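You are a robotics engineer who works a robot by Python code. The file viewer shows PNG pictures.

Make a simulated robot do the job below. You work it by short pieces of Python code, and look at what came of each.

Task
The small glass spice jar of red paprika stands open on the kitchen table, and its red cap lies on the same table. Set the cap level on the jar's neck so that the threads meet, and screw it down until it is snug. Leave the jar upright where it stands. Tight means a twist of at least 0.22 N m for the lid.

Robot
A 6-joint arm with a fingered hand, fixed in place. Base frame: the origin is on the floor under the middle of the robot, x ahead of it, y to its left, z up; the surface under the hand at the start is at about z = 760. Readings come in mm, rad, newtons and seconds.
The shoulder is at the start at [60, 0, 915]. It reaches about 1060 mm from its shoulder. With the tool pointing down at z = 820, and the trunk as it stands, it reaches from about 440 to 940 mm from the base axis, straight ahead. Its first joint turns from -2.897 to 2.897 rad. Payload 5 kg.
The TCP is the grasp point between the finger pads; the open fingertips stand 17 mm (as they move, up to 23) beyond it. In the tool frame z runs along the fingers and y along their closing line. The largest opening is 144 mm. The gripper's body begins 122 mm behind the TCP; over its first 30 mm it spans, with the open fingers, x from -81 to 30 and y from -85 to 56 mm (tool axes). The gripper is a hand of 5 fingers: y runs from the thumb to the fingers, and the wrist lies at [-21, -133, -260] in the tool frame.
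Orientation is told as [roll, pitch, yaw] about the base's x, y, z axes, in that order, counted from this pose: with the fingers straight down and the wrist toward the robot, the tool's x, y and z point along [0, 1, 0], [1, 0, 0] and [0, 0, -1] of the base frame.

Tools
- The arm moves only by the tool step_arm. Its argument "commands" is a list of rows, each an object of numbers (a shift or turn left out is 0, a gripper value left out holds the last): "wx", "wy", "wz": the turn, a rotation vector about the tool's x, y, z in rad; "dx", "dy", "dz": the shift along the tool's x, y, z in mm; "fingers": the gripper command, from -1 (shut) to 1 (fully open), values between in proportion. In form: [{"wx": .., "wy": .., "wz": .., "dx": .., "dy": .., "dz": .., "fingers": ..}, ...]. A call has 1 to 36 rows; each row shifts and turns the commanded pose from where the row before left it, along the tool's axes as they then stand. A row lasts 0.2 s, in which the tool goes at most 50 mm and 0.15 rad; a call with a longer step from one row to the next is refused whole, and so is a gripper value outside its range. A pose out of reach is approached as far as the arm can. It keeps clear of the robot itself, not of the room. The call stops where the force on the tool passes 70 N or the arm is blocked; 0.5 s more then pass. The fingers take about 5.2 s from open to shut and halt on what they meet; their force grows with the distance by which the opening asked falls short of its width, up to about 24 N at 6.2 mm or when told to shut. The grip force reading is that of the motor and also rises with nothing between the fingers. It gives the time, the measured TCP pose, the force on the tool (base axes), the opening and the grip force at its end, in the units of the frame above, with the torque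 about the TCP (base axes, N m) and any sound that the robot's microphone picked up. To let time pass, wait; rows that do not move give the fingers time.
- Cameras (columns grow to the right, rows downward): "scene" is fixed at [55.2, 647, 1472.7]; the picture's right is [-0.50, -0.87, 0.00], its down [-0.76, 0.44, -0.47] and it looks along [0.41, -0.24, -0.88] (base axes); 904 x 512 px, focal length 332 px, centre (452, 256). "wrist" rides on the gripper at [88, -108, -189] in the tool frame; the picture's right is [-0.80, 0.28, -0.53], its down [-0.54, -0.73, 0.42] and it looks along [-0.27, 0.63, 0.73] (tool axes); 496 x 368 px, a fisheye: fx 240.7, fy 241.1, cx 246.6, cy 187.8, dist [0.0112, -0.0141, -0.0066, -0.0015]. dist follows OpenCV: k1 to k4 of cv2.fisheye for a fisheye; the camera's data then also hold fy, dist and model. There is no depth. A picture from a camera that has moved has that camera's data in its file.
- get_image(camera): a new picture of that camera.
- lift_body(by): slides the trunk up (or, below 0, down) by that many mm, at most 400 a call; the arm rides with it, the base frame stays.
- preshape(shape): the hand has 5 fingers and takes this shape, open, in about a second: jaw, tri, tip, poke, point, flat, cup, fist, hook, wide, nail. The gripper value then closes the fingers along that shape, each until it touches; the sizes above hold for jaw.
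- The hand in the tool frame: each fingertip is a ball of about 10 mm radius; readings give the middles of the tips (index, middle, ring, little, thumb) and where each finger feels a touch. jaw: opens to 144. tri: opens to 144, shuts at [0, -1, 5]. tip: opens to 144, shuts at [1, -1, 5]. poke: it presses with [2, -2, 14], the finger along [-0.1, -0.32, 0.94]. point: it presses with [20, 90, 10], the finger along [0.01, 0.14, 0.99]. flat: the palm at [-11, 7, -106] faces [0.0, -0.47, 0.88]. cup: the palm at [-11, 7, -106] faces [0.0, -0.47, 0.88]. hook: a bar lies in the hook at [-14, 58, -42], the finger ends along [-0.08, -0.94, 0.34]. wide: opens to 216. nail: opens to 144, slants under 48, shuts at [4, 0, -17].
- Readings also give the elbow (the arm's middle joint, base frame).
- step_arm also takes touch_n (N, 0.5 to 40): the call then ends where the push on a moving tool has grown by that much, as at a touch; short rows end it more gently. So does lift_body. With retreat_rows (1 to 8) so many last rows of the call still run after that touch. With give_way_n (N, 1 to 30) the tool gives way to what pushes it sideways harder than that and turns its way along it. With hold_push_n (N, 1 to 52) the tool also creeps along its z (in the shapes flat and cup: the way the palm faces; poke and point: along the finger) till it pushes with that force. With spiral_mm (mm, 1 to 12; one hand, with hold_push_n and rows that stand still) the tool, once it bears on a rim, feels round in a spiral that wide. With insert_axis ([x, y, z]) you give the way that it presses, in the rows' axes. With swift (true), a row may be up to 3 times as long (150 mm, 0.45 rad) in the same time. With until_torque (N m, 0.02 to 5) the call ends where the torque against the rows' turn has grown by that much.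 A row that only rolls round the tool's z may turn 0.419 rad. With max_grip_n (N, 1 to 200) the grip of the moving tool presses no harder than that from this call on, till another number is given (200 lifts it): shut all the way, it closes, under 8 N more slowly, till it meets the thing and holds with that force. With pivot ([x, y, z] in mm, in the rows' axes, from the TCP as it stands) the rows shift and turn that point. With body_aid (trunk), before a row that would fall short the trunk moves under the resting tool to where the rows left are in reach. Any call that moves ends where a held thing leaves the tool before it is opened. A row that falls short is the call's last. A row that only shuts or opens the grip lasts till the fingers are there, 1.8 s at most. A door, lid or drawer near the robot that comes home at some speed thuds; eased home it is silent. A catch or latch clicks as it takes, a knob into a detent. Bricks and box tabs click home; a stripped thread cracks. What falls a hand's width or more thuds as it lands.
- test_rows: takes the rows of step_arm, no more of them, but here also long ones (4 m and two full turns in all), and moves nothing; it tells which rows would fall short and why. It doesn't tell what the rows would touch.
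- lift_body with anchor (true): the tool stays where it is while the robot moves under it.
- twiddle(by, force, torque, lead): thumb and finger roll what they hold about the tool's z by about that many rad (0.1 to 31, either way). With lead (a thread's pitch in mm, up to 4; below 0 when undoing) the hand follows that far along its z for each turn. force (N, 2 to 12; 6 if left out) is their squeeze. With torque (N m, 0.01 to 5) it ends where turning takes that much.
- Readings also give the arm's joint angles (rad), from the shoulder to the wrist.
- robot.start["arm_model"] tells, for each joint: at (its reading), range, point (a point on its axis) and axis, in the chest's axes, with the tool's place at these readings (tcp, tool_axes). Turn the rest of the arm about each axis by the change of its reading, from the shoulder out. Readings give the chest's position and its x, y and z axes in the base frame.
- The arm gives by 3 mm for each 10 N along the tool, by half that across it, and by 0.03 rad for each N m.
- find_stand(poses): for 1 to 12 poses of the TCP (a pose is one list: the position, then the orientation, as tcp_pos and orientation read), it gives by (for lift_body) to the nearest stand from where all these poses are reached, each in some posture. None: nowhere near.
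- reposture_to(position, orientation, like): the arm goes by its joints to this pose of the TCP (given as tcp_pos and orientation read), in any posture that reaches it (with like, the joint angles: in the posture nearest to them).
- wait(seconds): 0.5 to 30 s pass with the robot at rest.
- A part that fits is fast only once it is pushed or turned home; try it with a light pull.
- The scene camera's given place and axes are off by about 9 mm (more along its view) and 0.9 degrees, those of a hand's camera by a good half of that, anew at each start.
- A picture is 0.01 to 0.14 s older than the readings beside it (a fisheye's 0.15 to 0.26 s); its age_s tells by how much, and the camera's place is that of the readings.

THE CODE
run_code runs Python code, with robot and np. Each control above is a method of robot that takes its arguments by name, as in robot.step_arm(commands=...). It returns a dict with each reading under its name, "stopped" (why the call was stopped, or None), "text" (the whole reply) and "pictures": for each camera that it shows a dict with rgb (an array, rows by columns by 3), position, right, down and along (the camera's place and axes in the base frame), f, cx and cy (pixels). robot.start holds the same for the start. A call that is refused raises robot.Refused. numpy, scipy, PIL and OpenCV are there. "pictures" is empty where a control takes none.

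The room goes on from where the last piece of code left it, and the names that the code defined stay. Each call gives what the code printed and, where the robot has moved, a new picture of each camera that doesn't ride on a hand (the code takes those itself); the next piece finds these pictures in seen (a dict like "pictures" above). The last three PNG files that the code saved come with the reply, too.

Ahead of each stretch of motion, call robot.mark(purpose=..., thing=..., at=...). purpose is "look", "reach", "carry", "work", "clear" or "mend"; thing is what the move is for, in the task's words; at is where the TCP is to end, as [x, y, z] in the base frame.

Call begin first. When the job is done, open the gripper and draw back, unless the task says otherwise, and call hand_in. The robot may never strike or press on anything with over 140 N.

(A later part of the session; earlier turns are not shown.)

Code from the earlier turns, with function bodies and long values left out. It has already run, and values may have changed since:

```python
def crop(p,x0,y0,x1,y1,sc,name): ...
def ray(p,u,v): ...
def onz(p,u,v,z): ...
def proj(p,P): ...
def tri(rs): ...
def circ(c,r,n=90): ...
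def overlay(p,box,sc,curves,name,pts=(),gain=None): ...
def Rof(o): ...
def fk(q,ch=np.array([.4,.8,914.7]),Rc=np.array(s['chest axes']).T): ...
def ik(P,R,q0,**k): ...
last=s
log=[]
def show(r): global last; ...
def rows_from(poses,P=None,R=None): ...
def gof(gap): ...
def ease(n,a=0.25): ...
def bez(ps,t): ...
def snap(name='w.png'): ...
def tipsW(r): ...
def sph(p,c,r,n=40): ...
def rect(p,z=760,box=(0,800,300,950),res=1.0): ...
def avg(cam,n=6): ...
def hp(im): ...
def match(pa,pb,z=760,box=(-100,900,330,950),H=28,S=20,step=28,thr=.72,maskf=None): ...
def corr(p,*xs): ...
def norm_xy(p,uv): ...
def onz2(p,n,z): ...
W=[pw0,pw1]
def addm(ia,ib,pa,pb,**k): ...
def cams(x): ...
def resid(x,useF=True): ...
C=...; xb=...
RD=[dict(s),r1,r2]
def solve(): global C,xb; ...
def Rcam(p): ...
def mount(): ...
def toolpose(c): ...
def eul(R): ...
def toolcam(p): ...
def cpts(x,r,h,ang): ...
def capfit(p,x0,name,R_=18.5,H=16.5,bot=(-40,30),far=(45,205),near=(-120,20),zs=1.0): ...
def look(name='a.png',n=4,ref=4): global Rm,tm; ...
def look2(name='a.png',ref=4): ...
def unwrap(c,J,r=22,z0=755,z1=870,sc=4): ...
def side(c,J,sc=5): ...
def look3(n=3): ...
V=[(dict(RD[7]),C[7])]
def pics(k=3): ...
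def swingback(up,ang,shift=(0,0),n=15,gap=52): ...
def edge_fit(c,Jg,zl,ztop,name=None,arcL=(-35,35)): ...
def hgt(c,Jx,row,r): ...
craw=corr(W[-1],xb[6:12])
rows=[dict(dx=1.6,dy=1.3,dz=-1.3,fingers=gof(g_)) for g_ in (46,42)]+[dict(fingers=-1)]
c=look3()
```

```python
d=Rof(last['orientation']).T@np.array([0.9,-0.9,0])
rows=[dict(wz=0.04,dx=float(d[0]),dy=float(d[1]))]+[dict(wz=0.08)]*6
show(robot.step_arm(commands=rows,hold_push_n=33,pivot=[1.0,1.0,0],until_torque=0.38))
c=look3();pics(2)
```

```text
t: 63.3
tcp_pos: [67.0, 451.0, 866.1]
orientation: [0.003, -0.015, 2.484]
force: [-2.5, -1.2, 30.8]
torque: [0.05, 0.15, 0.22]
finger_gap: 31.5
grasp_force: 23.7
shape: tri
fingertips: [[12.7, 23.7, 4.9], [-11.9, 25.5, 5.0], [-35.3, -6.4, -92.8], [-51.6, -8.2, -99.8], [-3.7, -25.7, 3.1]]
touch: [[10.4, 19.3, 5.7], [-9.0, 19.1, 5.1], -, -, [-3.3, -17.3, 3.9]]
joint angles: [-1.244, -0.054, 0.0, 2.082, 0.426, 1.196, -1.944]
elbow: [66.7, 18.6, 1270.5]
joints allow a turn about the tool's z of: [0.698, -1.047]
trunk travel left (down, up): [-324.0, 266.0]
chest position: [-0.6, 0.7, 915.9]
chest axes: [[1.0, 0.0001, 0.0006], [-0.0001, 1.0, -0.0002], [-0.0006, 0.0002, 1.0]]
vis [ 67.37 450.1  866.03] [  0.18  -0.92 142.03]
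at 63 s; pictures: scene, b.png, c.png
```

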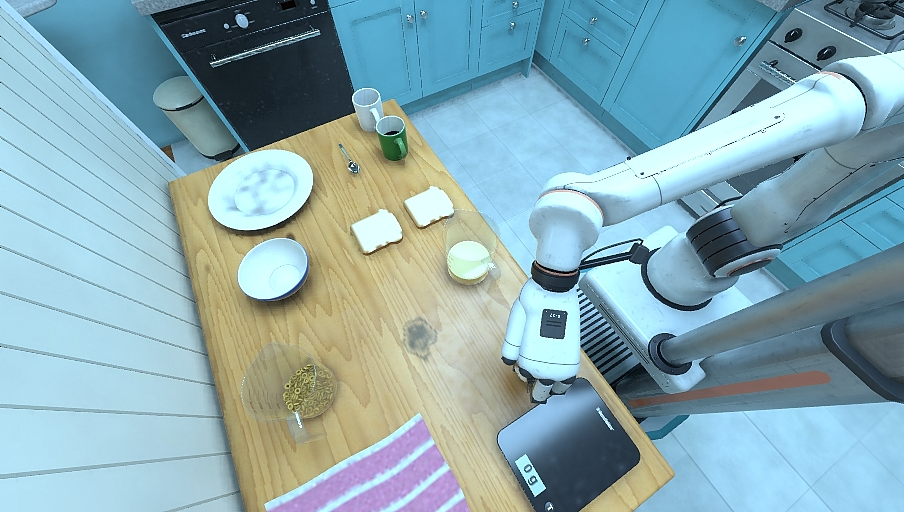

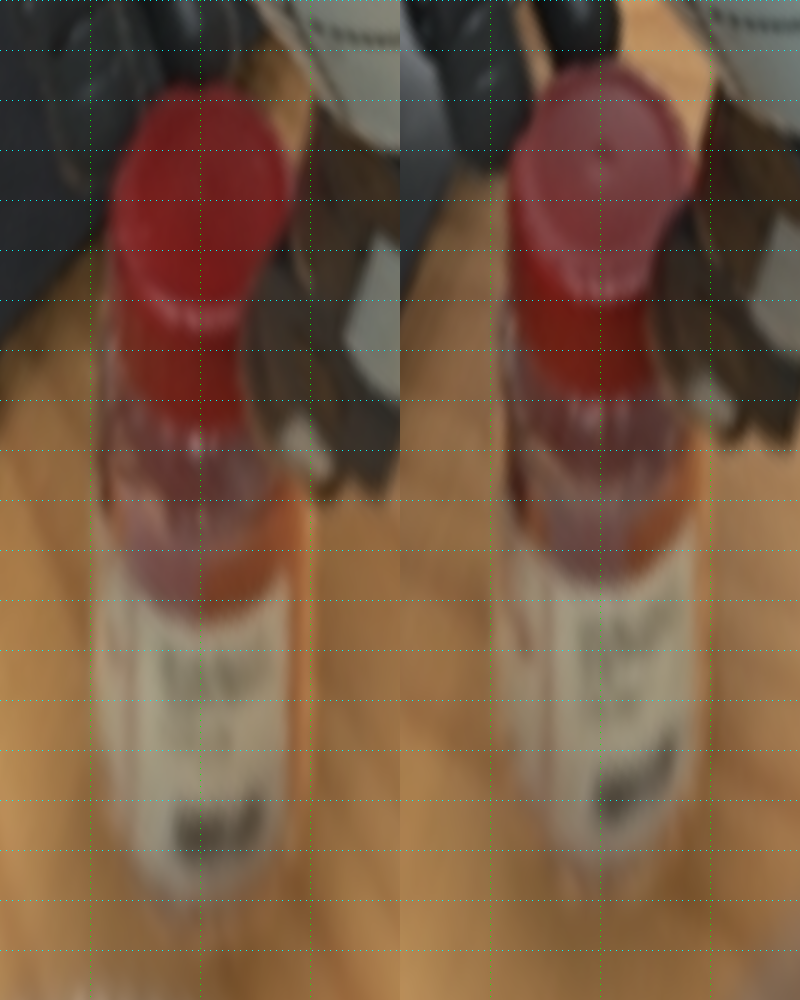

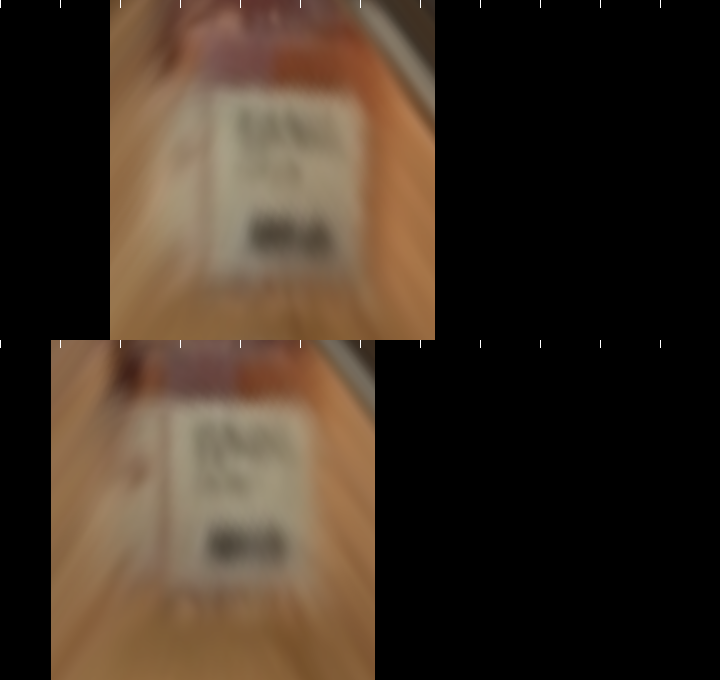

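```python
robot.mark(purpose='mend',thing='red cap',at=[69,450,873])
rows=[dict(wz=w_) for w_ in (-.02,-.03,-.03,-.05,-.07,-.1,-.1,-.08,-.04)]
show(robot.step_arm(commands=rows,hold_push_n=1.5,pivot=[1.0,1.0,0]))
up=873.6-last['tcp_pos'][2]+1.0
show(robot.step_arm(commands=[dict(fingers=gof(43)),dict(dz=-up/2),dict(dz=-up/2)]))
c=look3();pics(2)
Pv,Rv=toolpose(c)
Pf,Rf,_=fk(np.array(last['joint angles']),np.array(last['chest position']),np.array(last['chest axes']).T);print('fk',Pf)
r=V[10][0];print(r['tcp_pos'],fk(np.array(r['joint angles']),np.array(r['chest position']),np.array(r['chest axes']).T)[0])
T=Pv+Rv@np.array([0.5,2.3,Pv[2]-862.3])
overlay(c,(168,193,278,293),10,[circ(T,18.5),circ(T-[0,0,17],18.5),circ([T[0],T[1],760],22),circ([T[0],T[1],816.9],22)],'a.png')
```

```text
t: 65.6
tcp_pos: [69.7, 449.0, 870.8]
orientation: [-0.002, -0.005, 3.0]
force: [0.0, 0.1, 2.5]
torque: [-0.03, -0.05, -0.03]
finger_gap: 28.4
grasp_force: 24.4
shape: tri
fingertips: [[12.9, 25.1, 5.0], [-12.3, 25.3, 5.7], [-35.3, -6.4, -92.8], [-51.6, -8.2, -99.8], [-3.4, -24.4, 4.5]]
touch: [[10.2, 17.4, 6.6], [-9.6, 18.6, 7.2], -, -, [-4.3, -16.6, 7.3]]
joint angles: [-1.255, 0.12, 0.0, 1.869, 0.187, 1.599, -2.438]
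elbow: [85.8, 80.2, 1259.9]
joints allow a turn about the tool's z of: [1.222, -0.524]
trunk travel left (down, up): [-324.0, 266.0]
chest position: [-0.2, 1.4, 915.4]
chest axes: [[1.0, 0.0, 0.0002], [0.0, 1.0, -0.0015], [-0.0002, 0.0015, 1.0]]
t: 67.6
tcp_pos: [69.4, 449.4, 874.7]
orientation: [-0.001, -0.007, 2.998]
force: [0.4, 0.2, 0.2]
torque: [0.02, -0.02, 0.03]
finger_gap: 45.0
grasp_force: 0.0
shape: tri
fingertips: [[13.8, 32.4, 6.1], [-13.4, 31.5, 4.4], [-35.1, -9.8, -78.7], [-52.4, -12.3, -88.2], [-0.5, -33.1, 3.7]]
joint angles: [-1.255, 0.119, 0.0, 1.864, 0.183, 1.607, -2.438]
elbow: [85.8, 80.2, 1259.9]
joints allow a turn about the tool's z of: [1.222, -0.524]
trunk travel left (down, up): [-324.0, 266.0]
chest position: [-0.1, 1.6, 915.4]
chest axes: [[1.0, 0.0, 0.0002], [0.0, 1.0, -0.0016], [-0.0002, 0.0016, 1.0]]
vis [ 70.34 446.97 873.93] [ -0.08  -0.46 171.72]
fk [ 69.4  447.88 874.39]
[69.1, 449.3, 871.9] [ 67.53 449.3  871.61]
at 68 s; pictures: scene, b.png, c.png, a.png
```

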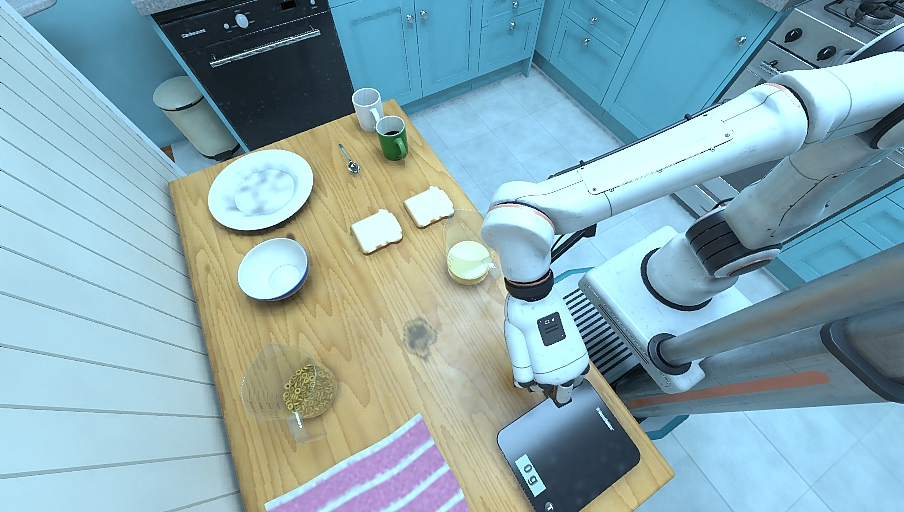

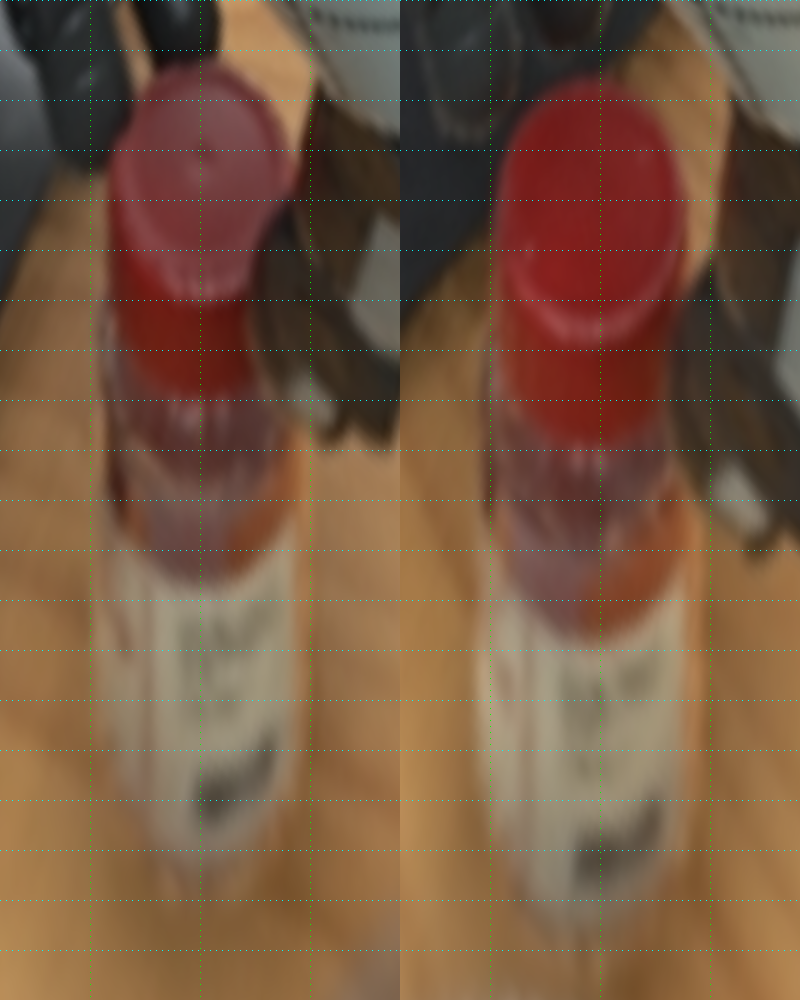

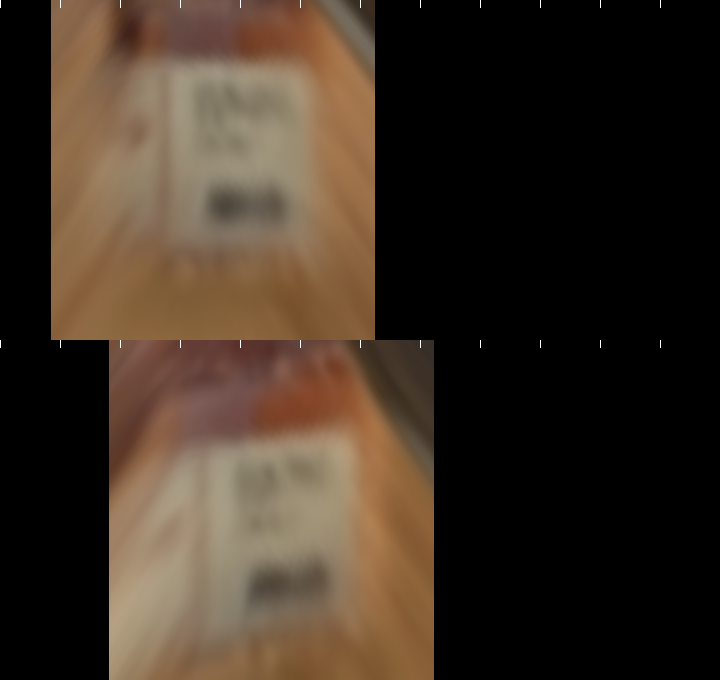

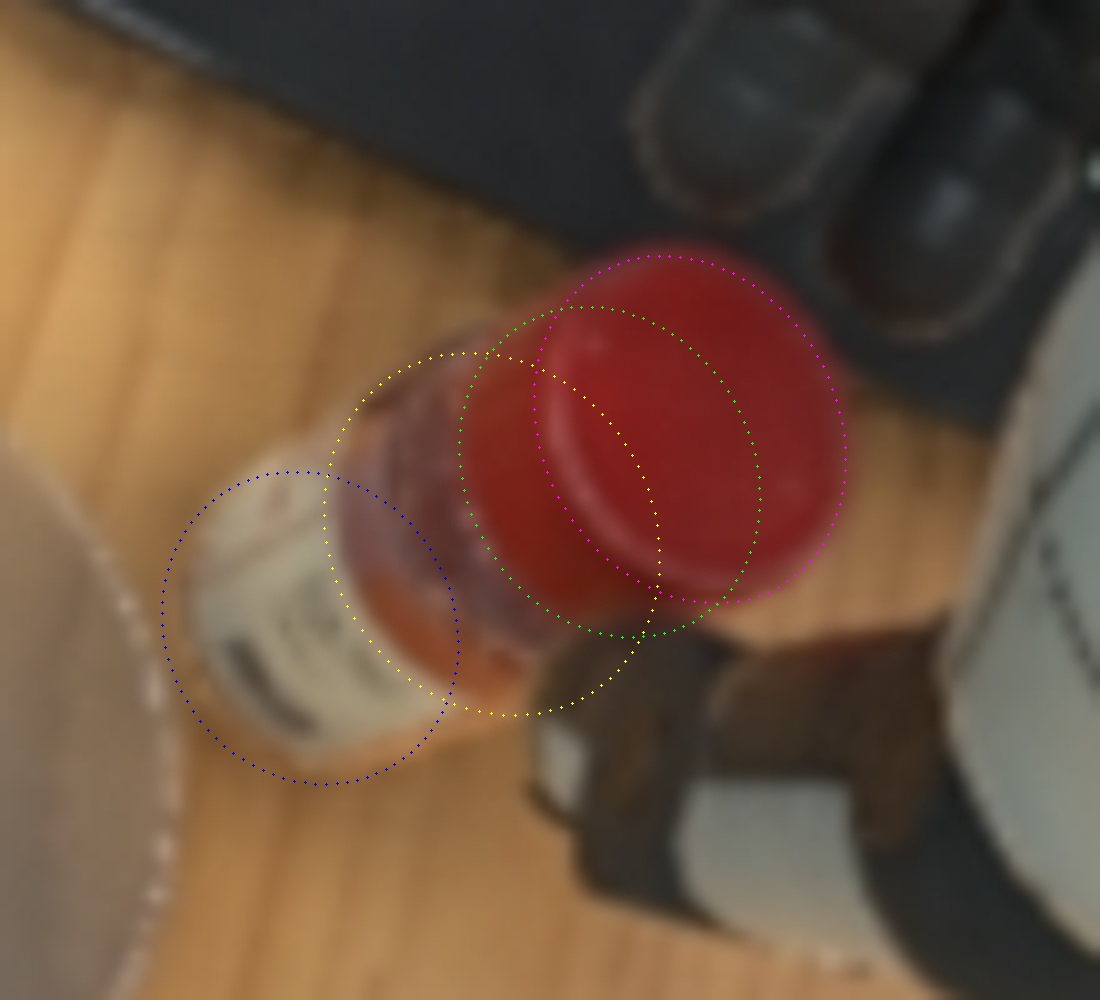

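```python
show(robot.step_arm(commands=[dict(dx=-0.7,dy=1.2,fingers=gof(39)),dict(fingers=gof(24))]))
c=look3();pics(2)
```

```text
t: 69.1
tcp_pos: [69.2, 450.3, 873.5]
orientation: [-0.001, -0.009, 2.998]
force: [-0.5, 0.1, 1.2]
torque: [-0.02, 0.01, 0.01]
finger_gap: 30.2
grasp_force: 5.2
shape: tri
fingertips: [[12.0, 24.5, 4.6], [-13.3, 21.1, 5.1], [-35.3, -8.9, -82.0], [-51.2, -11.0, -90.4], [0.2, -24.1, 2.6]]
touch: [[10.2, 19.1, 10.3], [-8.2, 16.3, 10.1], -, -, [1.0, -18.9, 10.0]]
joint angles: [-1.258, 0.12, 0.0, 1.861, 0.185, 1.606, -2.433]
elbow: [85.2, 78.1, 1261.9]
joints allow a turn about the tool's z of: [1.222, -0.524]
trunk travel left (down, up): [-324.0, 266.0]
chest position: [-0.2, 1.6, 915.4]
chest axes: [[1.0, 0.0, 0.0002], [0.0, 1.0, -0.0016], [-0.0002, 0.0016, 1.0]]
vis [ 69.43 450.53 873.81] [ -0.1   -0.43 171.67]
at 69 s; pictures: scene, b.png, c.png
```

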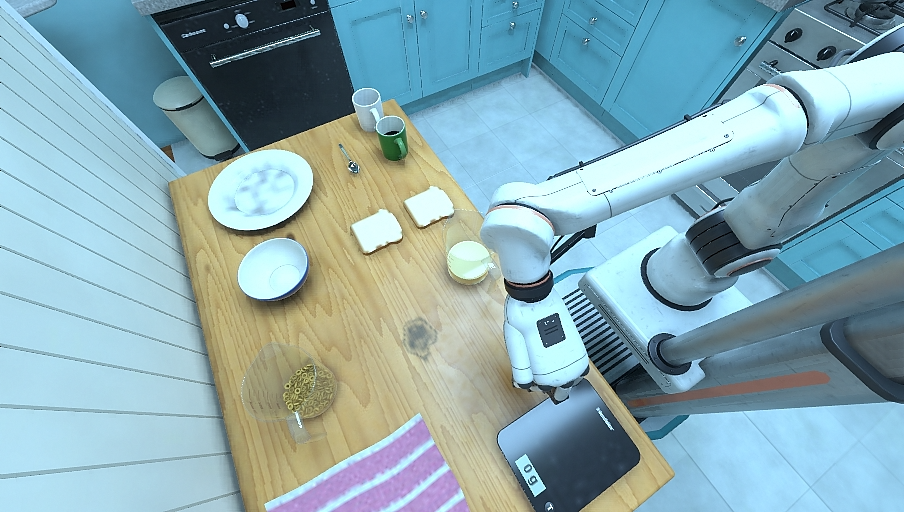

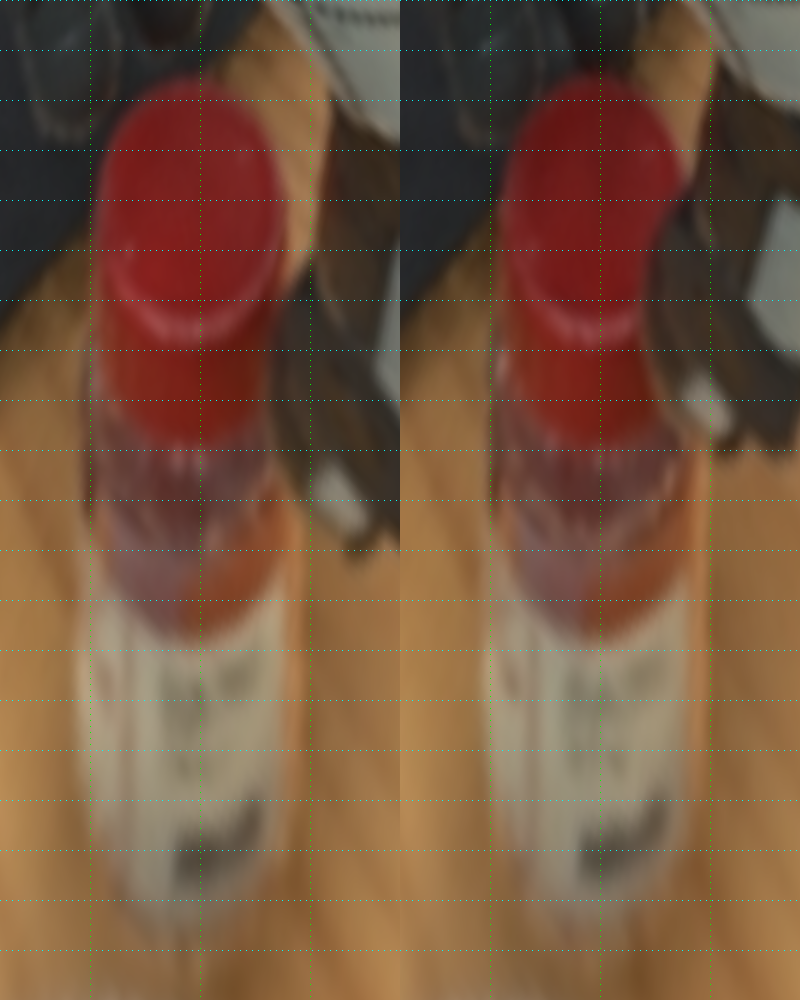

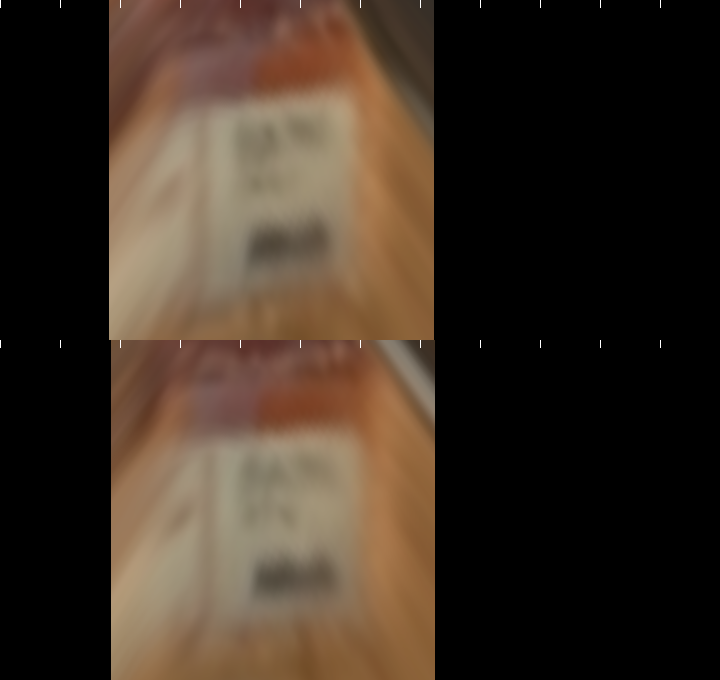

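```python
robot.mark(purpose='work',thing='red cap',at=[68,450,869])
show(robot.step_arm(commands=[dict(wz=0.0)]*2+[dict(fingers=-1)]*2,hold_push_n=16))
```

```text
t: 70.3
tcp_pos: [67.2, 451.7, 872.6]
orientation: [-0.004, -0.01, 2.996]
force: [-1.0, -0.1, 15.6]
mean force: [-0.44, 0.16, 12.1]
torque: [-0.03, 0.0, -0.02]
finger_gap: 30.6
grasp_force: 4.9
shape: tri
fingertips: [[12.0, 24.8, 6.0], [-13.3, 21.1, 5.1], [-35.0, -8.5, -84.3], [-52.0, -11.4, -91.7], [0.2, -24.1, 2.6]]
touch: [[10.1, 18.8, 8.8], [-7.7, 17.6, 8.7], -, -, [1.4, -19.0, 9.8]]
joint angles: [-1.258, 0.122, 0.0, 1.862, 0.19, 1.599, -2.433]
elbow: [85.2, 78.1, 1261.9]
joints allow a turn about the tool's z of: [1.222, -0.524]
trunk travel left (down, up): [-324.0, 266.0]
chest position: [-0.3, 1.1, 915.5]
chest axes: [[1.0, 0.0, 0.0003], [0.0, 1.0, -0.0011], [-0.0003, 0.0011, 1.0]]
at 70 s; pictures: scene
```

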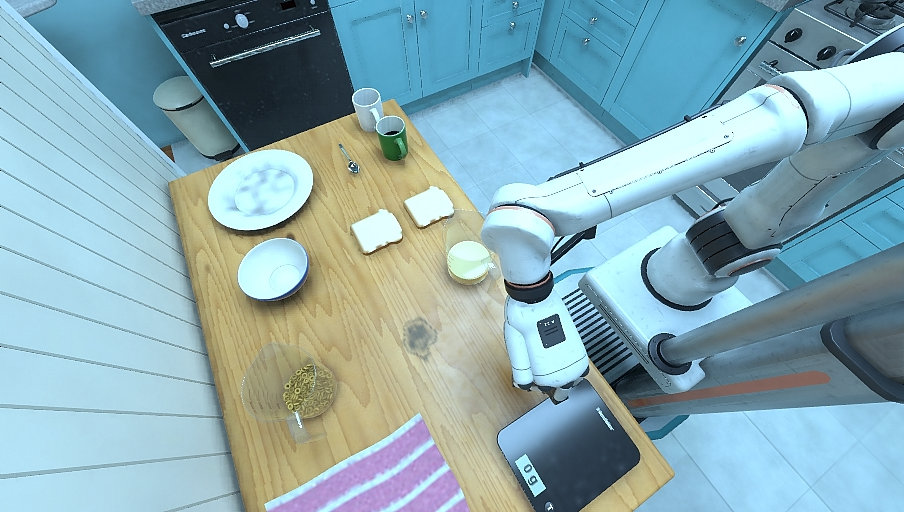

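```python
show(robot.step_arm(commands=[dict(wz=0.02,fingers=-1)]*4,hold_push_n=21,max_grip_n=200,pivot=[1.5,-0.5,0],until_torque=0.45))
```

```text
t: 71.5
tcp_pos: [68.5, 451.4, 872.7]
orientation: [0.0, -0.005, 2.919]
force: [-1.0, -0.6, 19.1]
torque: [-0.07, -0.07, 0.05]
finger_gap: 31.4
grasp_force: 5.1
shape: tri
fingertips: [[11.6, 25.1, 5.1], [-13.3, 21.1, 5.1], [-35.0, -8.5, -84.3], [-52.0, -11.4, -91.7], [-1.2, -25.0, 3.3]]
touch: [[10.9, 17.9, 7.4], [-7.8, 16.2, 8.0], -, -, [0.5, -19.7, 8.1]]
joint angles: [-1.255, 0.098, 0.0, 1.894, 0.227, 1.539, -2.358]
elbow: [85.4, 68.8, 1262.4]
joints allow a turn about the tool's z of: [1.222, -0.698]
trunk travel left (down, up): [-324.0, 266.0]
chest position: [-0.3, 0.9, 915.5]
chest axes: [[1.0, 0.0, 0.0003], [0.0, 1.0, -0.0009], [-0.0003, 0.0009, 1.0]]
at 72 s; pictures: scene
```

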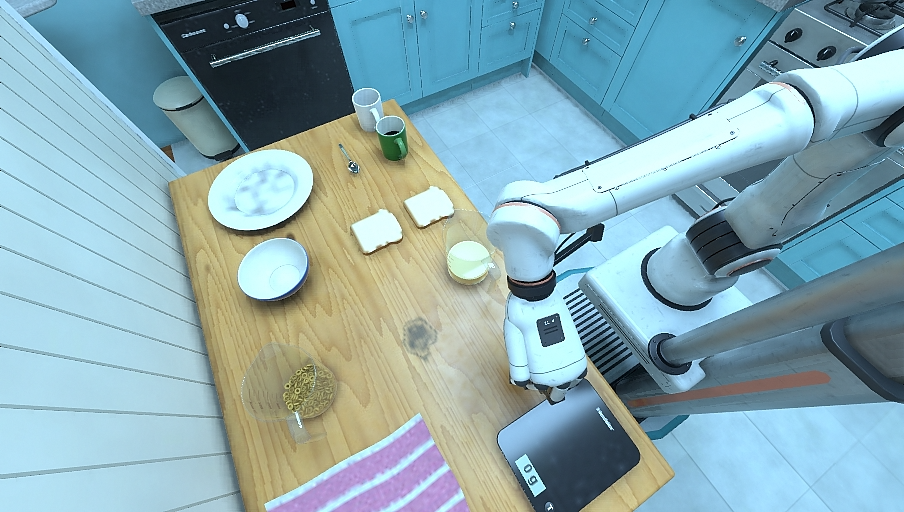

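```python
show(robot.step_arm(commands=[dict(wz=0.0,fingers=-1)]*4,hold_push_n=32))
def circ3(t):
    t=np.array(t)[:,:2];A=np.c_[2*t,np.ones(3)];s_=np.linalg.solve(A,(t**2).sum(1));return s_[:2],np.sqrt(s_[2]+s_[0]**2+s_[1]**2)
print(circ3([last['fingertips'][i] for i in (0,1,4)]))
```

```text
t: 72.8
tcp_pos: [68.8, 451.7, 859.2]
orientation: [-0.005, -0.007, 2.916]
force: [0.1, 2.3, 18.2]
mean force: [-0.17, 1.42, 16.86]
torque: [0.01, 0.0, 0.04]
finger_gap: 30.3
grasp_force: 12.0
shape: tri
fingertips: [[13.0, 25.7, 5.4], [-13.1, 20.6, 4.1], [-34.6, -9.4, -86.0], [-51.6, -9.4, -93.6], [-2.2, -26.4, 4.4]]
touch: [[10.1, 19.4, 4.9], [-9.0, 13.9, 4.3], -, -, [1.0, -18.0, 3.9]]
joint angles: [-1.251, 0.11, 0.0, 1.915, 0.251, 1.503, -2.368]
elbow: [84.7, 73.3, 1261.2]
joints allow a turn about the tool's z of: [1.047, -0.698]
trunk travel left (down, up): [-324.0, 266.0]
chest position: [-0.3, 1.2, 915.5]
chest axes: [[1.0, 0.0, 0.0003], [0.0, 1.0, -0.0011], [-0.0003, 0.0011, 1.0]]
(array([ 4.49, -0.08]), np.float64(27.152549122701163))
at 73 s; pictures: scene
```

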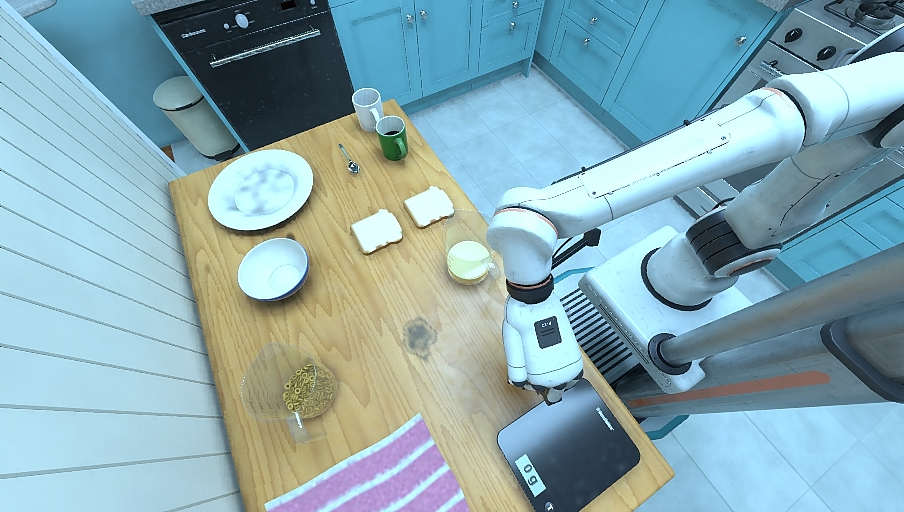

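```python
show(robot.wait(seconds=0.5))
c=look3();pics(2)
for r in log:
    if 'touch' in r:
        ce,R_=circ3([r['fingertips'][i] for i in (0,1,4)])
        print(r['t'],r['tcp_pos'][2],r['force'][2],r['torque'][2],r['grasp_force'],r['finger_gap'],ce,round(R_,1),r['touch'])
```

```text
t: 73.3
tcp_pos: [68.8, 451.8, 859.1]
orientation: [-0.005, -0.009, 2.916]
force: [0.6, 2.3, 18.9]
mean force: [0.54, 2.9, 17.77]
torque: [-0.01, 0.03, 0.02]
finger_gap: 30.0
grasp_force: 16.1
shape: tri
fingertips: [[12.9, 26.7, 5.8], [-13.1, 20.6, 4.1], [-34.4, -8.2, -87.9], [-51.9, -8.6, -96.1], [-2.2, -26.4, 4.4]]
touch: [[9.8, 19.3, 5.1], [-8.1, 14.4, 3.6], -, -, [0.9, -18.1, 3.6]]
joint angles: [-1.251, 0.11, 0.0, 1.915, 0.251, 1.503, -2.368]
elbow: [84.7, 73.3, 1261.2]
trunk travel left (down, up): [-324.0, 266.0]
chest position: [-0.2, 1.1, 915.5]
chest axes: [[1.0, 0.0, 0.0003], [0.0, 1.0, -0.0011], [-0.0003, 0.0011, 1.0]]
vis [ 69.08 451.84 858.56] [ -0.35  -0.48 167.03]
9.9 777.8 1.1 0.0 0.0 51.4 [1.02 0.6 ] 36.8 [None, [-19.2, 32.1, 16.8], None, None, None]
11.8 778.1 0.9 0.01 16.7 28.7 [2.61 1.08] 27.0 [[10.7, 18.5, 5.0], [-7.1, 17.4, 4.5], None, None, [2.4, -19.1, 5.1]]
16.9 918.9 0.2 -0.02 16.8 29.9 [2.11 0.11] 27.3 [[9.9, 17.9, 4.7], [-8.4, 16.8, 3.7], None, None, [3.4, -18.8, 3.8]]
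18.4 875.7 0.3 0.0 16.6 29.5 [ 2.96 -0.09] 27.2 [[9.7, 17.9, 4.3], [-8.0, 16.8, 2.7], None, None, [1.6, -18.4, 3.7]]
20.5 866.6 0.2 0.02 20.0 29.0 [ 1.81 -0.19] 27.1 [[10.9, 18.4, 4.5], [-7.8, 16.2, 5.0], None, None, [0.8, -18.9, 3.9]]
21.5 866.7 0.4 -0.03 16.9 29.1 [ 1.94 -0.15] 27.1 [[9.3, 17.9, 5.4], [-7.7, 16.1, 3.6], None, None, [1.2, -18.4, 4.2]]
24.1 864.4 11.3 0.04 24.1 29.5 [3.23 0.19] 26.9 [[11.5, 17.0, 5.2], [-7.8, 15.4, 3.4], None, None, [2.6, -19.3, 3.6]]
29.3 862.2 19.7 0.05 24.0 29.7 [ 3.02 -0.1 ] 26.5 [[10.8, 17.8, 4.7], [-8.3, 15.8, 3.9], None, None, [0.1, -19.5, 4.0]]
36.4 860.6 -0.3 0.0 24.0 33.9 [2.71 2.71] 26.9 [[7.5, 20.3, 5.1], [-9.1, 19.8, 4.4], None, None, [1.4, -16.0, 2.7]]
44.4 856.1 28.2 0.19 24.0 35.1 [0.15 1.19] 27.0 [[10.7, 19.4, 3.4], [-7.8, 18.9, 3.3], None, None, [-3.9, -17.3, 3.0]]
48.1 858.8 2.7 -0.03 24.1 33.0 [1.24 1.29] 26.6 [[9.2, 20.3, 5.4], [-8.0, 20.0, 4.2], None, None, [-3.1, -17.1, 3.0]]
52.0 839.7 38.5 0.19 23.9 32.5 [3.17 0.22] 26.7 [[10.2, 18.9, 6.5], [-7.9, 18.5, 10.1], None, None, [-7.8, -16.4, 3.8]]
54.3 843.0 1.3 -0.02 17.1 31.0 [2.65 2.53] 26.5 [[10.6, 20.3, 6.7], [-7.8, 19.4, 13.4], None, None, [-6.1, -13.7, 5.2]]
60.3 871.9 0.7 -0.02 9.9 30.9 [-0.2   1.77] 27.2 [[11.0, 18.8, 7.9], [-8.4, 19.2, 8.1], None, None, [1.1, -17.2, 8.3]]
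61.4 866.5 31.4 0.0 24.0 31.7 [0.89 0.34] 26.4 [[10.1, 19.7, 6.4], [-7.7, 17.8, 5.0], None, None, [1.9, -18.1, 3.7]]
63.3 866.1 30.8 0.22 23.7 31.5 [-1.33  0.94] 26.7 [[10.4, 19.3, 5.7], [-9.0, 19.1, 5.1], None, None, [-3.3, -17.3, 3.9]]
65.6 870.8 2.5 -0.03 24.4 28.4 [0.11 1.88] 26.5 [[10.2, 17.4, 6.6], [-9.6, 18.6, 7.2], None, None, [-4.3, -16.6, 7.3]]
69.1 873.5 1.2 0.01 5.2 30.2 [2.26 1.13] 25.3 [[10.2, 19.1, 10.3], [-8.2, 16.3, 10.1], None, None, [1.0, -18.9, 10.0]]
70.3 872.6 15.6 -0.02 4.9 30.6 [2.53 1.21] 25.4 [[10.1, 18.8, 8.8], [-7.7, 17.6, 8.7], None, None, [1.4, -19.0, 9.8]]
71.5 872.7 19.1 0.05 5.1 31.4 [2.75 0.68] 26.0 [[10.9, 17.9, 7.4], [-7.8, 16.2, 8.0], None, None, [0.5, -19.7, 8.1]]
72.8 859.2 18.2 0.04 12.0 30.3 [ 4.49 -0.08] 27.2 [[10.1, 19.4, 4.9], [-9.0, 13.9, 4.3], None, None, [1.0, -18.0, 3.9]]
73.3 859.1 18.9 0.02 16.1 30.0 [5.42 0.13] 27.6 [[9.8, 19.3, 5.1], [-8.1, 14.4, 3.6], None, None, [0.9, -18.1, 3.6]]
at 73 s; pictures: scene, b.png, c.png
```

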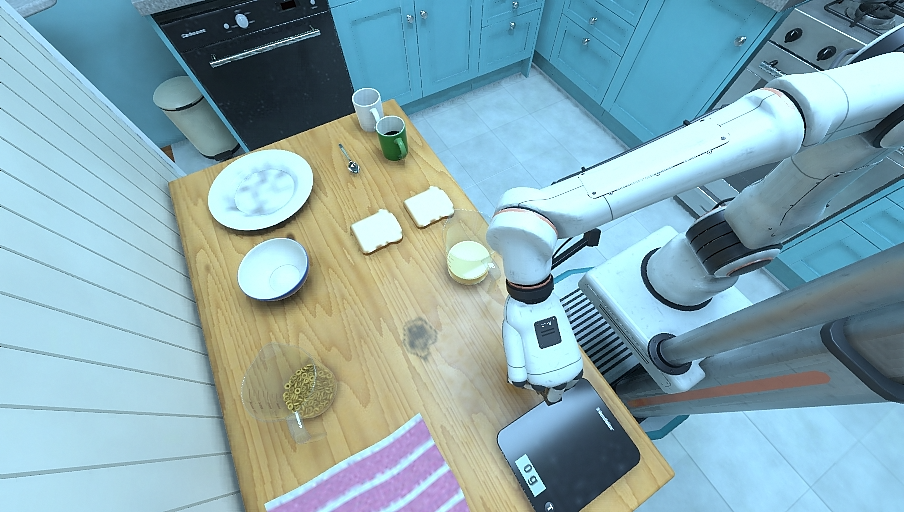

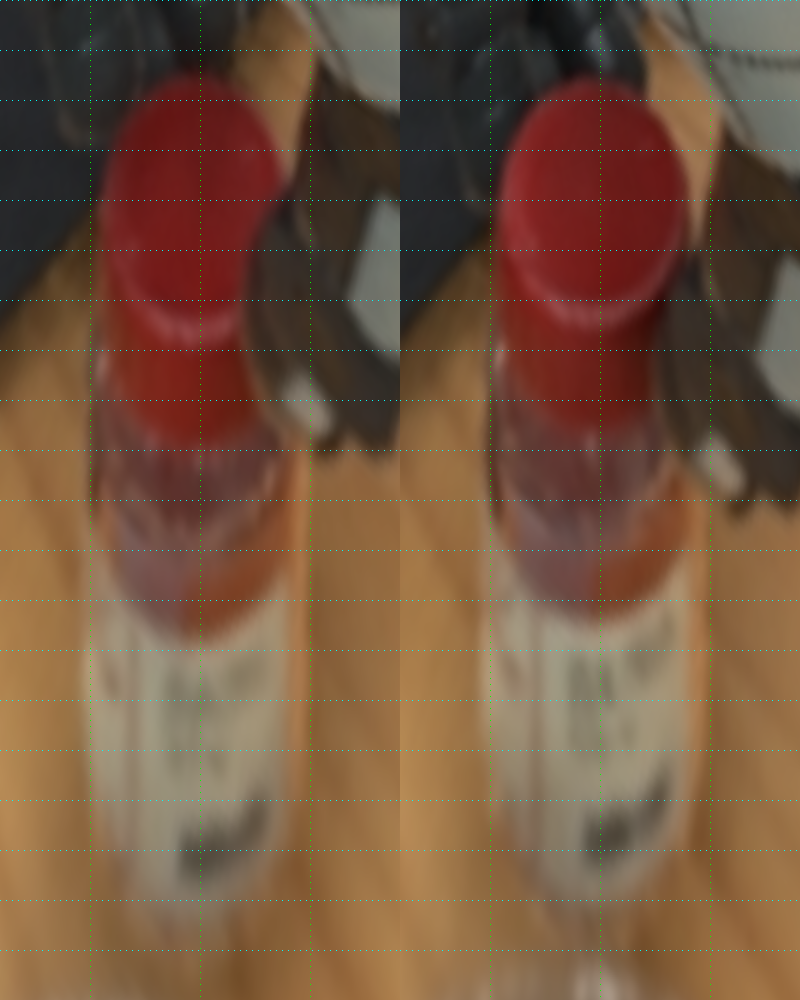

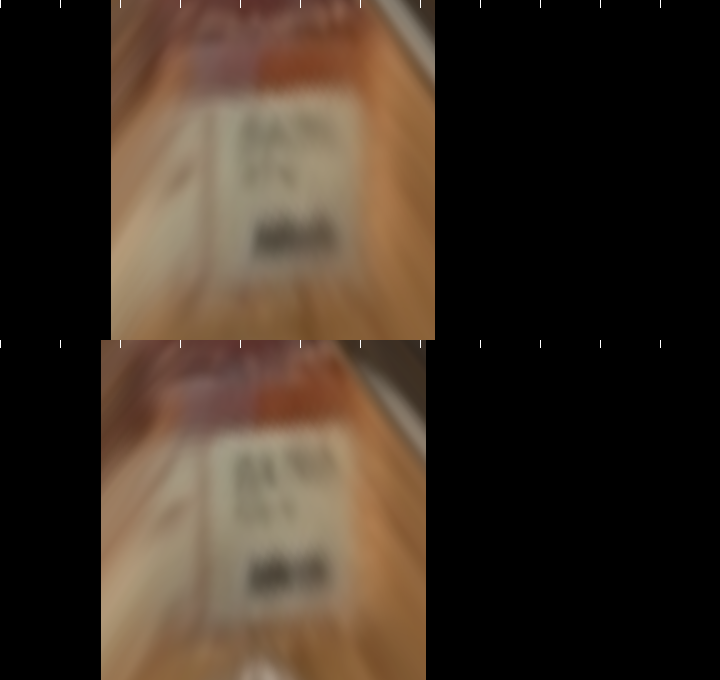

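```python
robot.mark(purpose='mend',thing='red cap',at=[68,449,872.5])
show(robot.step_arm(commands=[dict(wz=-0.01)]*4,hold_push_n=1.5))
ce,R_=circ3([last['fingertips'][i] for i in (0,1,4)]);print(ce)
up=872.6-last['tcp_pos'][2]+0.5
dx=float(np.clip(ce[0]-2.0,-3,3));dy=float(np.clip(ce[1]-1.2,-2,2))
show(robot.step_arm(commands=[dict(fingers=gof(43))]+[dict(dz=-up*k,dx=dx*k,dy=dy*k) for k in (.3,.45,.25)]))
c=look3();pics(2)
Pv,Rv=toolpose(c)
Pf,Rf,_=fk(np.array(last['joint angles']),np.array(last['chest position']),np.array(last['chest axes']).T);print('fk',Pf)
T=Pv+Rv@np.array([0.8,1.8,Pv[2]-862.8])
overlay(c,(168,193,278,293),10,[circ(T,18.5),circ(T-[0,0,17],18.5),circ([T[0],T[1],760],22),circ([T[0],T[1],816.9],22)],'a.png')
```

```text
t: 74.6
tcp_pos: [69.0, 450.9, 860.2]
orientation: [0.0, -0.007, 2.958]
force: [-0.1, 1.0, 1.3]
torque: [-0.01, 0.04, 0.01]
finger_gap: 27.7
grasp_force: 16.9
shape: tri
fingertips: [[12.9, 26.7, 5.8], [-13.4, 20.3, 4.7], [-36.0, -5.9, -93.0], [-53.0, -8.5, -100.2], [-1.5, -25.0, 4.1]]
touch: [[11.3, 20.2, 6.3], [-8.1, 13.8, 4.8], -, -, [0.5, -17.8, 3.9]]
joint angles: [-1.255, 0.12, 0.0, 1.895, 0.223, 1.543, -2.403]
elbow: [86.4, 78.1, 1259.9]
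joints allow a turn about the tool's z of: [1.222, -0.524]
trunk travel left (down, up): [-324.0, 266.0]
chest position: [-0.2, 1.5, 915.3]
chest axes: [[1.0, 0.0, 0.0002], [0.0, 1.0, -0.0016], [-0.0002, 0.0016, 1.0]]
[5.23 0.98]
t: 76.9
tcp_pos: [67.9, 446.0, 872.7]
orientation: [0.002, -0.007, 2.958]
force: [0.3, -0.6, -1.0]
torque: [-0.05, 0.0, 0.01]
finger_gap: 42.3
grasp_force: 0.0
shape: tri
fingertips: [[12.5, 31.2, 5.5], [-12.9, 30.3, 5.3], [-34.6, -9.9, -79.4], [-51.0, -11.9, -88.0], [-0.2, -33.2, 3.4]]
joint angles: [-1.253, 0.099, 0.0, 1.887, 0.206, 1.574, -2.398]
elbow: [85.4, 72.7, 1262.9]
joints allow a turn about the tool's z of: [1.222, -0.524]
trunk travel left (down, up): [-324.0, 266.0]
chest position: [-0.2, 1.6, 915.4]
chest axes: [[1.0, 0.0, 0.0002], [0.0, 1.0, -0.0016], [-0.0002, 0.0016, 1.0]]
vis [ 70.08 446.72 872.35] [  0.04  -0.25 169.37]
fk [ 68.03 446.55 874.73]
at 77 s; pictures: scene, b.png, c.png, a.png
```

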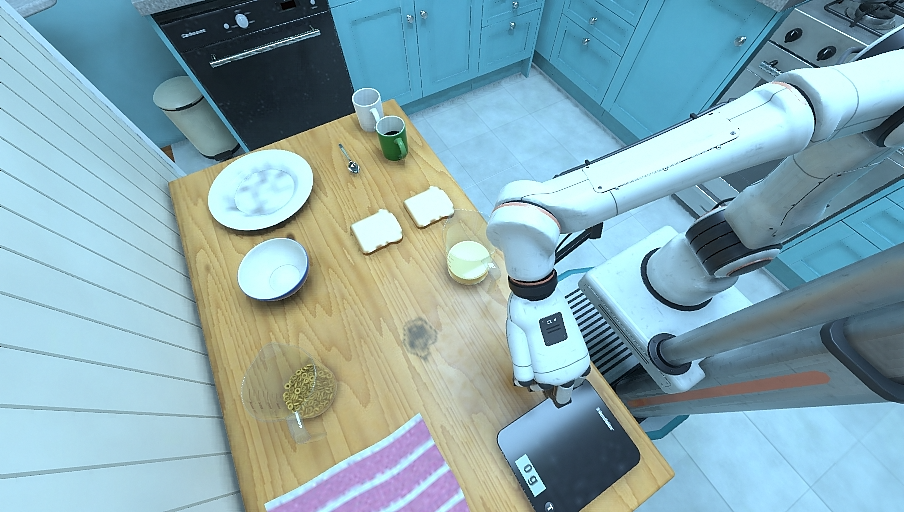

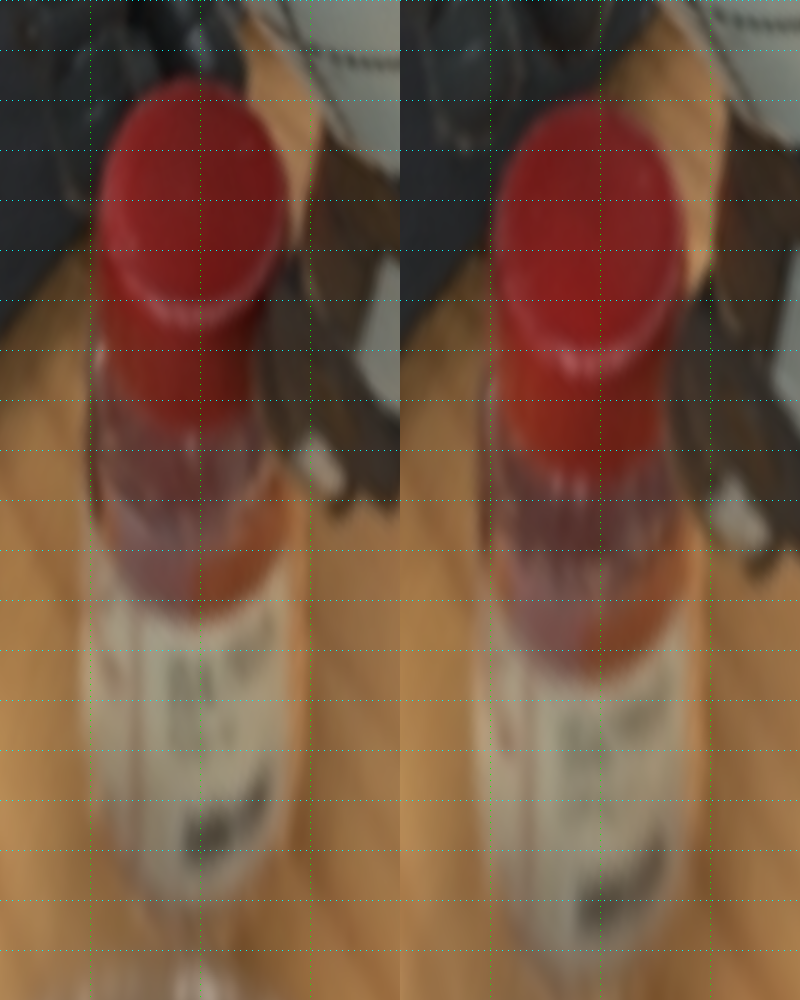

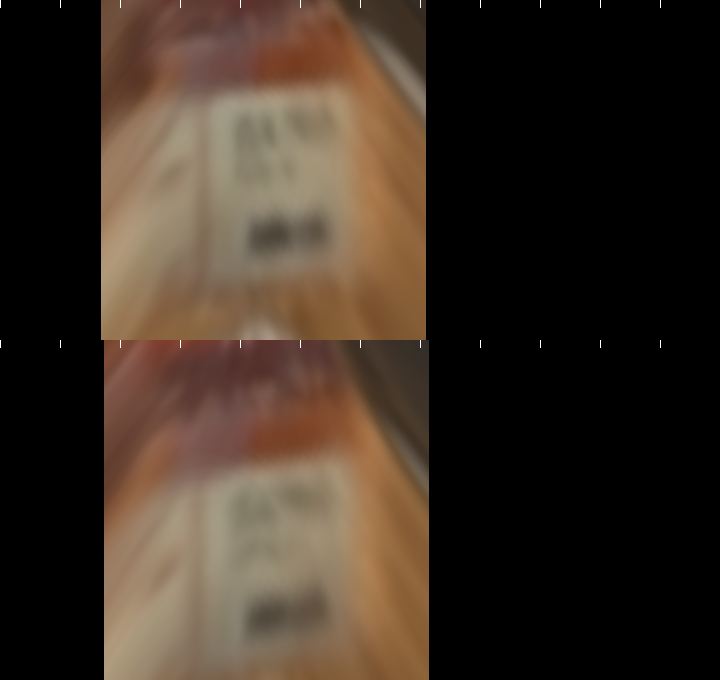

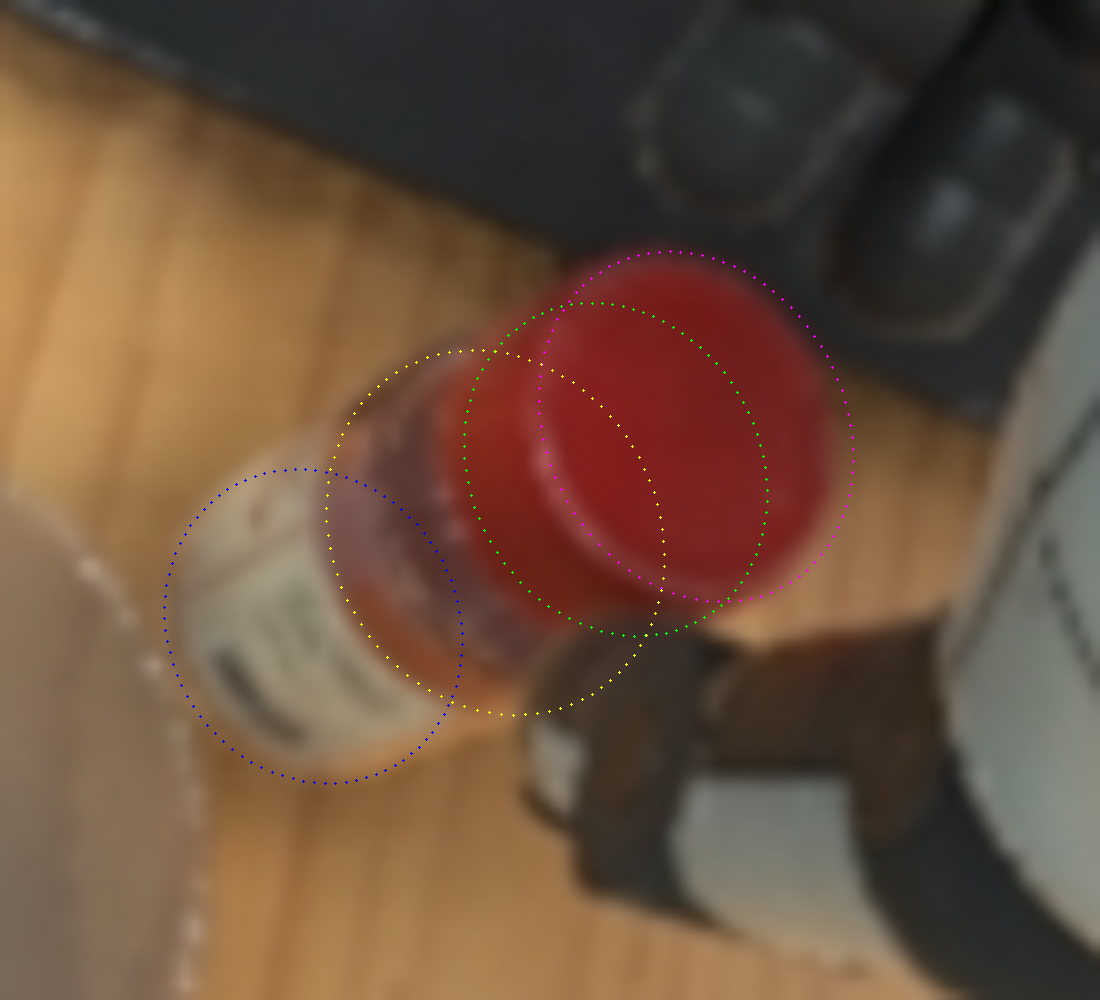

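```python
robot.mark(purpose='work',thing='red cap',at=[68,445,869])
def st():
    ce,R_=circ3([last['fingertips'][i] for i in (0,1,4)]);print('centre',ce,round(R_,1))
show(robot.step_arm(commands=[dict(dx=1.5,dz=0.3,fingers=gof(38)),dict(fingers=-1)],max_grip_n=4));st()
tc=last.get('touch')
if tc and all(tc[i] for i in (0,1,4)):
    show(robot.step_arm(commands=[dict(wz=0.0)]*3,hold_push_n=7));st()
    show(robot.step_arm(commands=[dict(wz=0.0)]*5,hold_push_n=12,max_grip_n=200));st()
```

```text
t: 78.5
tcp_pos: [67.9, 446.9, 873.2]
orientation: [0.002, -0.007, 2.958]
force: [-0.2, 0.5, 1.0]
torque: [0.01, -0.03, 0.0]
finger_gap: 32.8
grasp_force: 3.1
shape: tri
fingertips: [[12.4, 26.6, 5.5], [-12.9, 24.4, 5.1], [-34.9, -8.7, -85.1], [-52.1, -9.6, -92.8], [-0.2, -27.0, 4.0]]
touch: [[9.0, 19.2, 8.7], [-8.2, 16.7, 8.7], -, -, [1.7, -19.3, 9.4]]
joint angles: [-1.253, 0.098, 0.0, 1.892, 0.206, 1.573, -2.398]
elbow: [83.0, 71.7, 1262.3]
joints allow a turn about the tool's z of: [1.222, -0.524]
trunk travel left (down, up): [-324.0, 266.0]
chest position: [-0.2, 1.5, 915.4]
chest axes: [[1.0, 0.0, 0.0002], [0.0, 1.0, -0.0016], [-0.0002, 0.0016, 1.0]]
centre [1.9  0.79] 27.9
t: 79.4
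tcp_pos: [67.6, 446.2, 870.6]
orientation: [0.0, -0.007, 2.958]
force: [-0.6, 1.6, 4.9]
mean force: [-0.48, 0.58, 4.08]
torque: [0.0, 0.05, -0.01]
finger_gap: 33.9
grasp_force: 3.8
shape: tri
fingertips: [[13.2, 27.1, 4.9], [-12.9, 24.4, 5.1], [-35.3, -7.6, -87.7], [-51.7, -9.3, -96.1], [-0.2, -27.0, 4.0]]
touch: [[8.8, 18.7, 7.3], [-8.2, 16.4, 7.5], -, -, [1.1, -19.1, 7.6]]
joint angles: [-1.253, 0.098, 0.0, 1.897, 0.209, 1.567, -2.4]
elbow: [83.0, 71.7, 1262.3]
joints allow a turn about the tool's z of: [1.222, -0.524]
trunk travel left (down, up): [-324.0, 266.0]
chest position: [-0.2, 1.4, 915.5]
chest axes: [[1.0, 0.0, 0.0002], [0.0, 1.0, -0.0014], [-0.0002, 0.0014, 1.0]]
centre [2.71 0.99] 28.1
t: 80.6
tcp_pos: [67.8, 446.5, 870.8]
orientation: [-0.001, -0.007, 2.958]
force: [0.9, 0.0, 12.5]
mean force: [0.59, 0.32, 11.29]
torque: [0.0, -0.04, 0.04]
finger_gap: 30.9
grasp_force: 23.8
shape: tri
fingertips: [[11.5, 25.3, 4.6], [-13.4, 22.2, 4.8], [-35.0, -7.6, -92.5], [-52.9, -8.2, -100.3], [-0.3, -25.1, 3.2]]
touch: [[8.5, 19.3, 6.8], [-8.7, 16.9, 6.7], -, -, [0.5, -17.3, 7.3]]
joint angles: [-1.253, 0.098, 0.0, 1.895, 0.209, 1.566, -2.4]
elbow: [83.0, 71.7, 1262.3]
joints allow a turn about the tool's z of: [1.222, -0.524]
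trunk travel left (down, up): [-324.0, 266.0]
chest position: [-0.2, 1.2, 915.4]
chest axes: [[1.0, 0.0, 0.0002], [0.0, 1.0, -0.0012], [-0.0002, 0.0012, 1.0]]
centre [1.89 0.97] 26.2
at 81 s; pictures: scene
```

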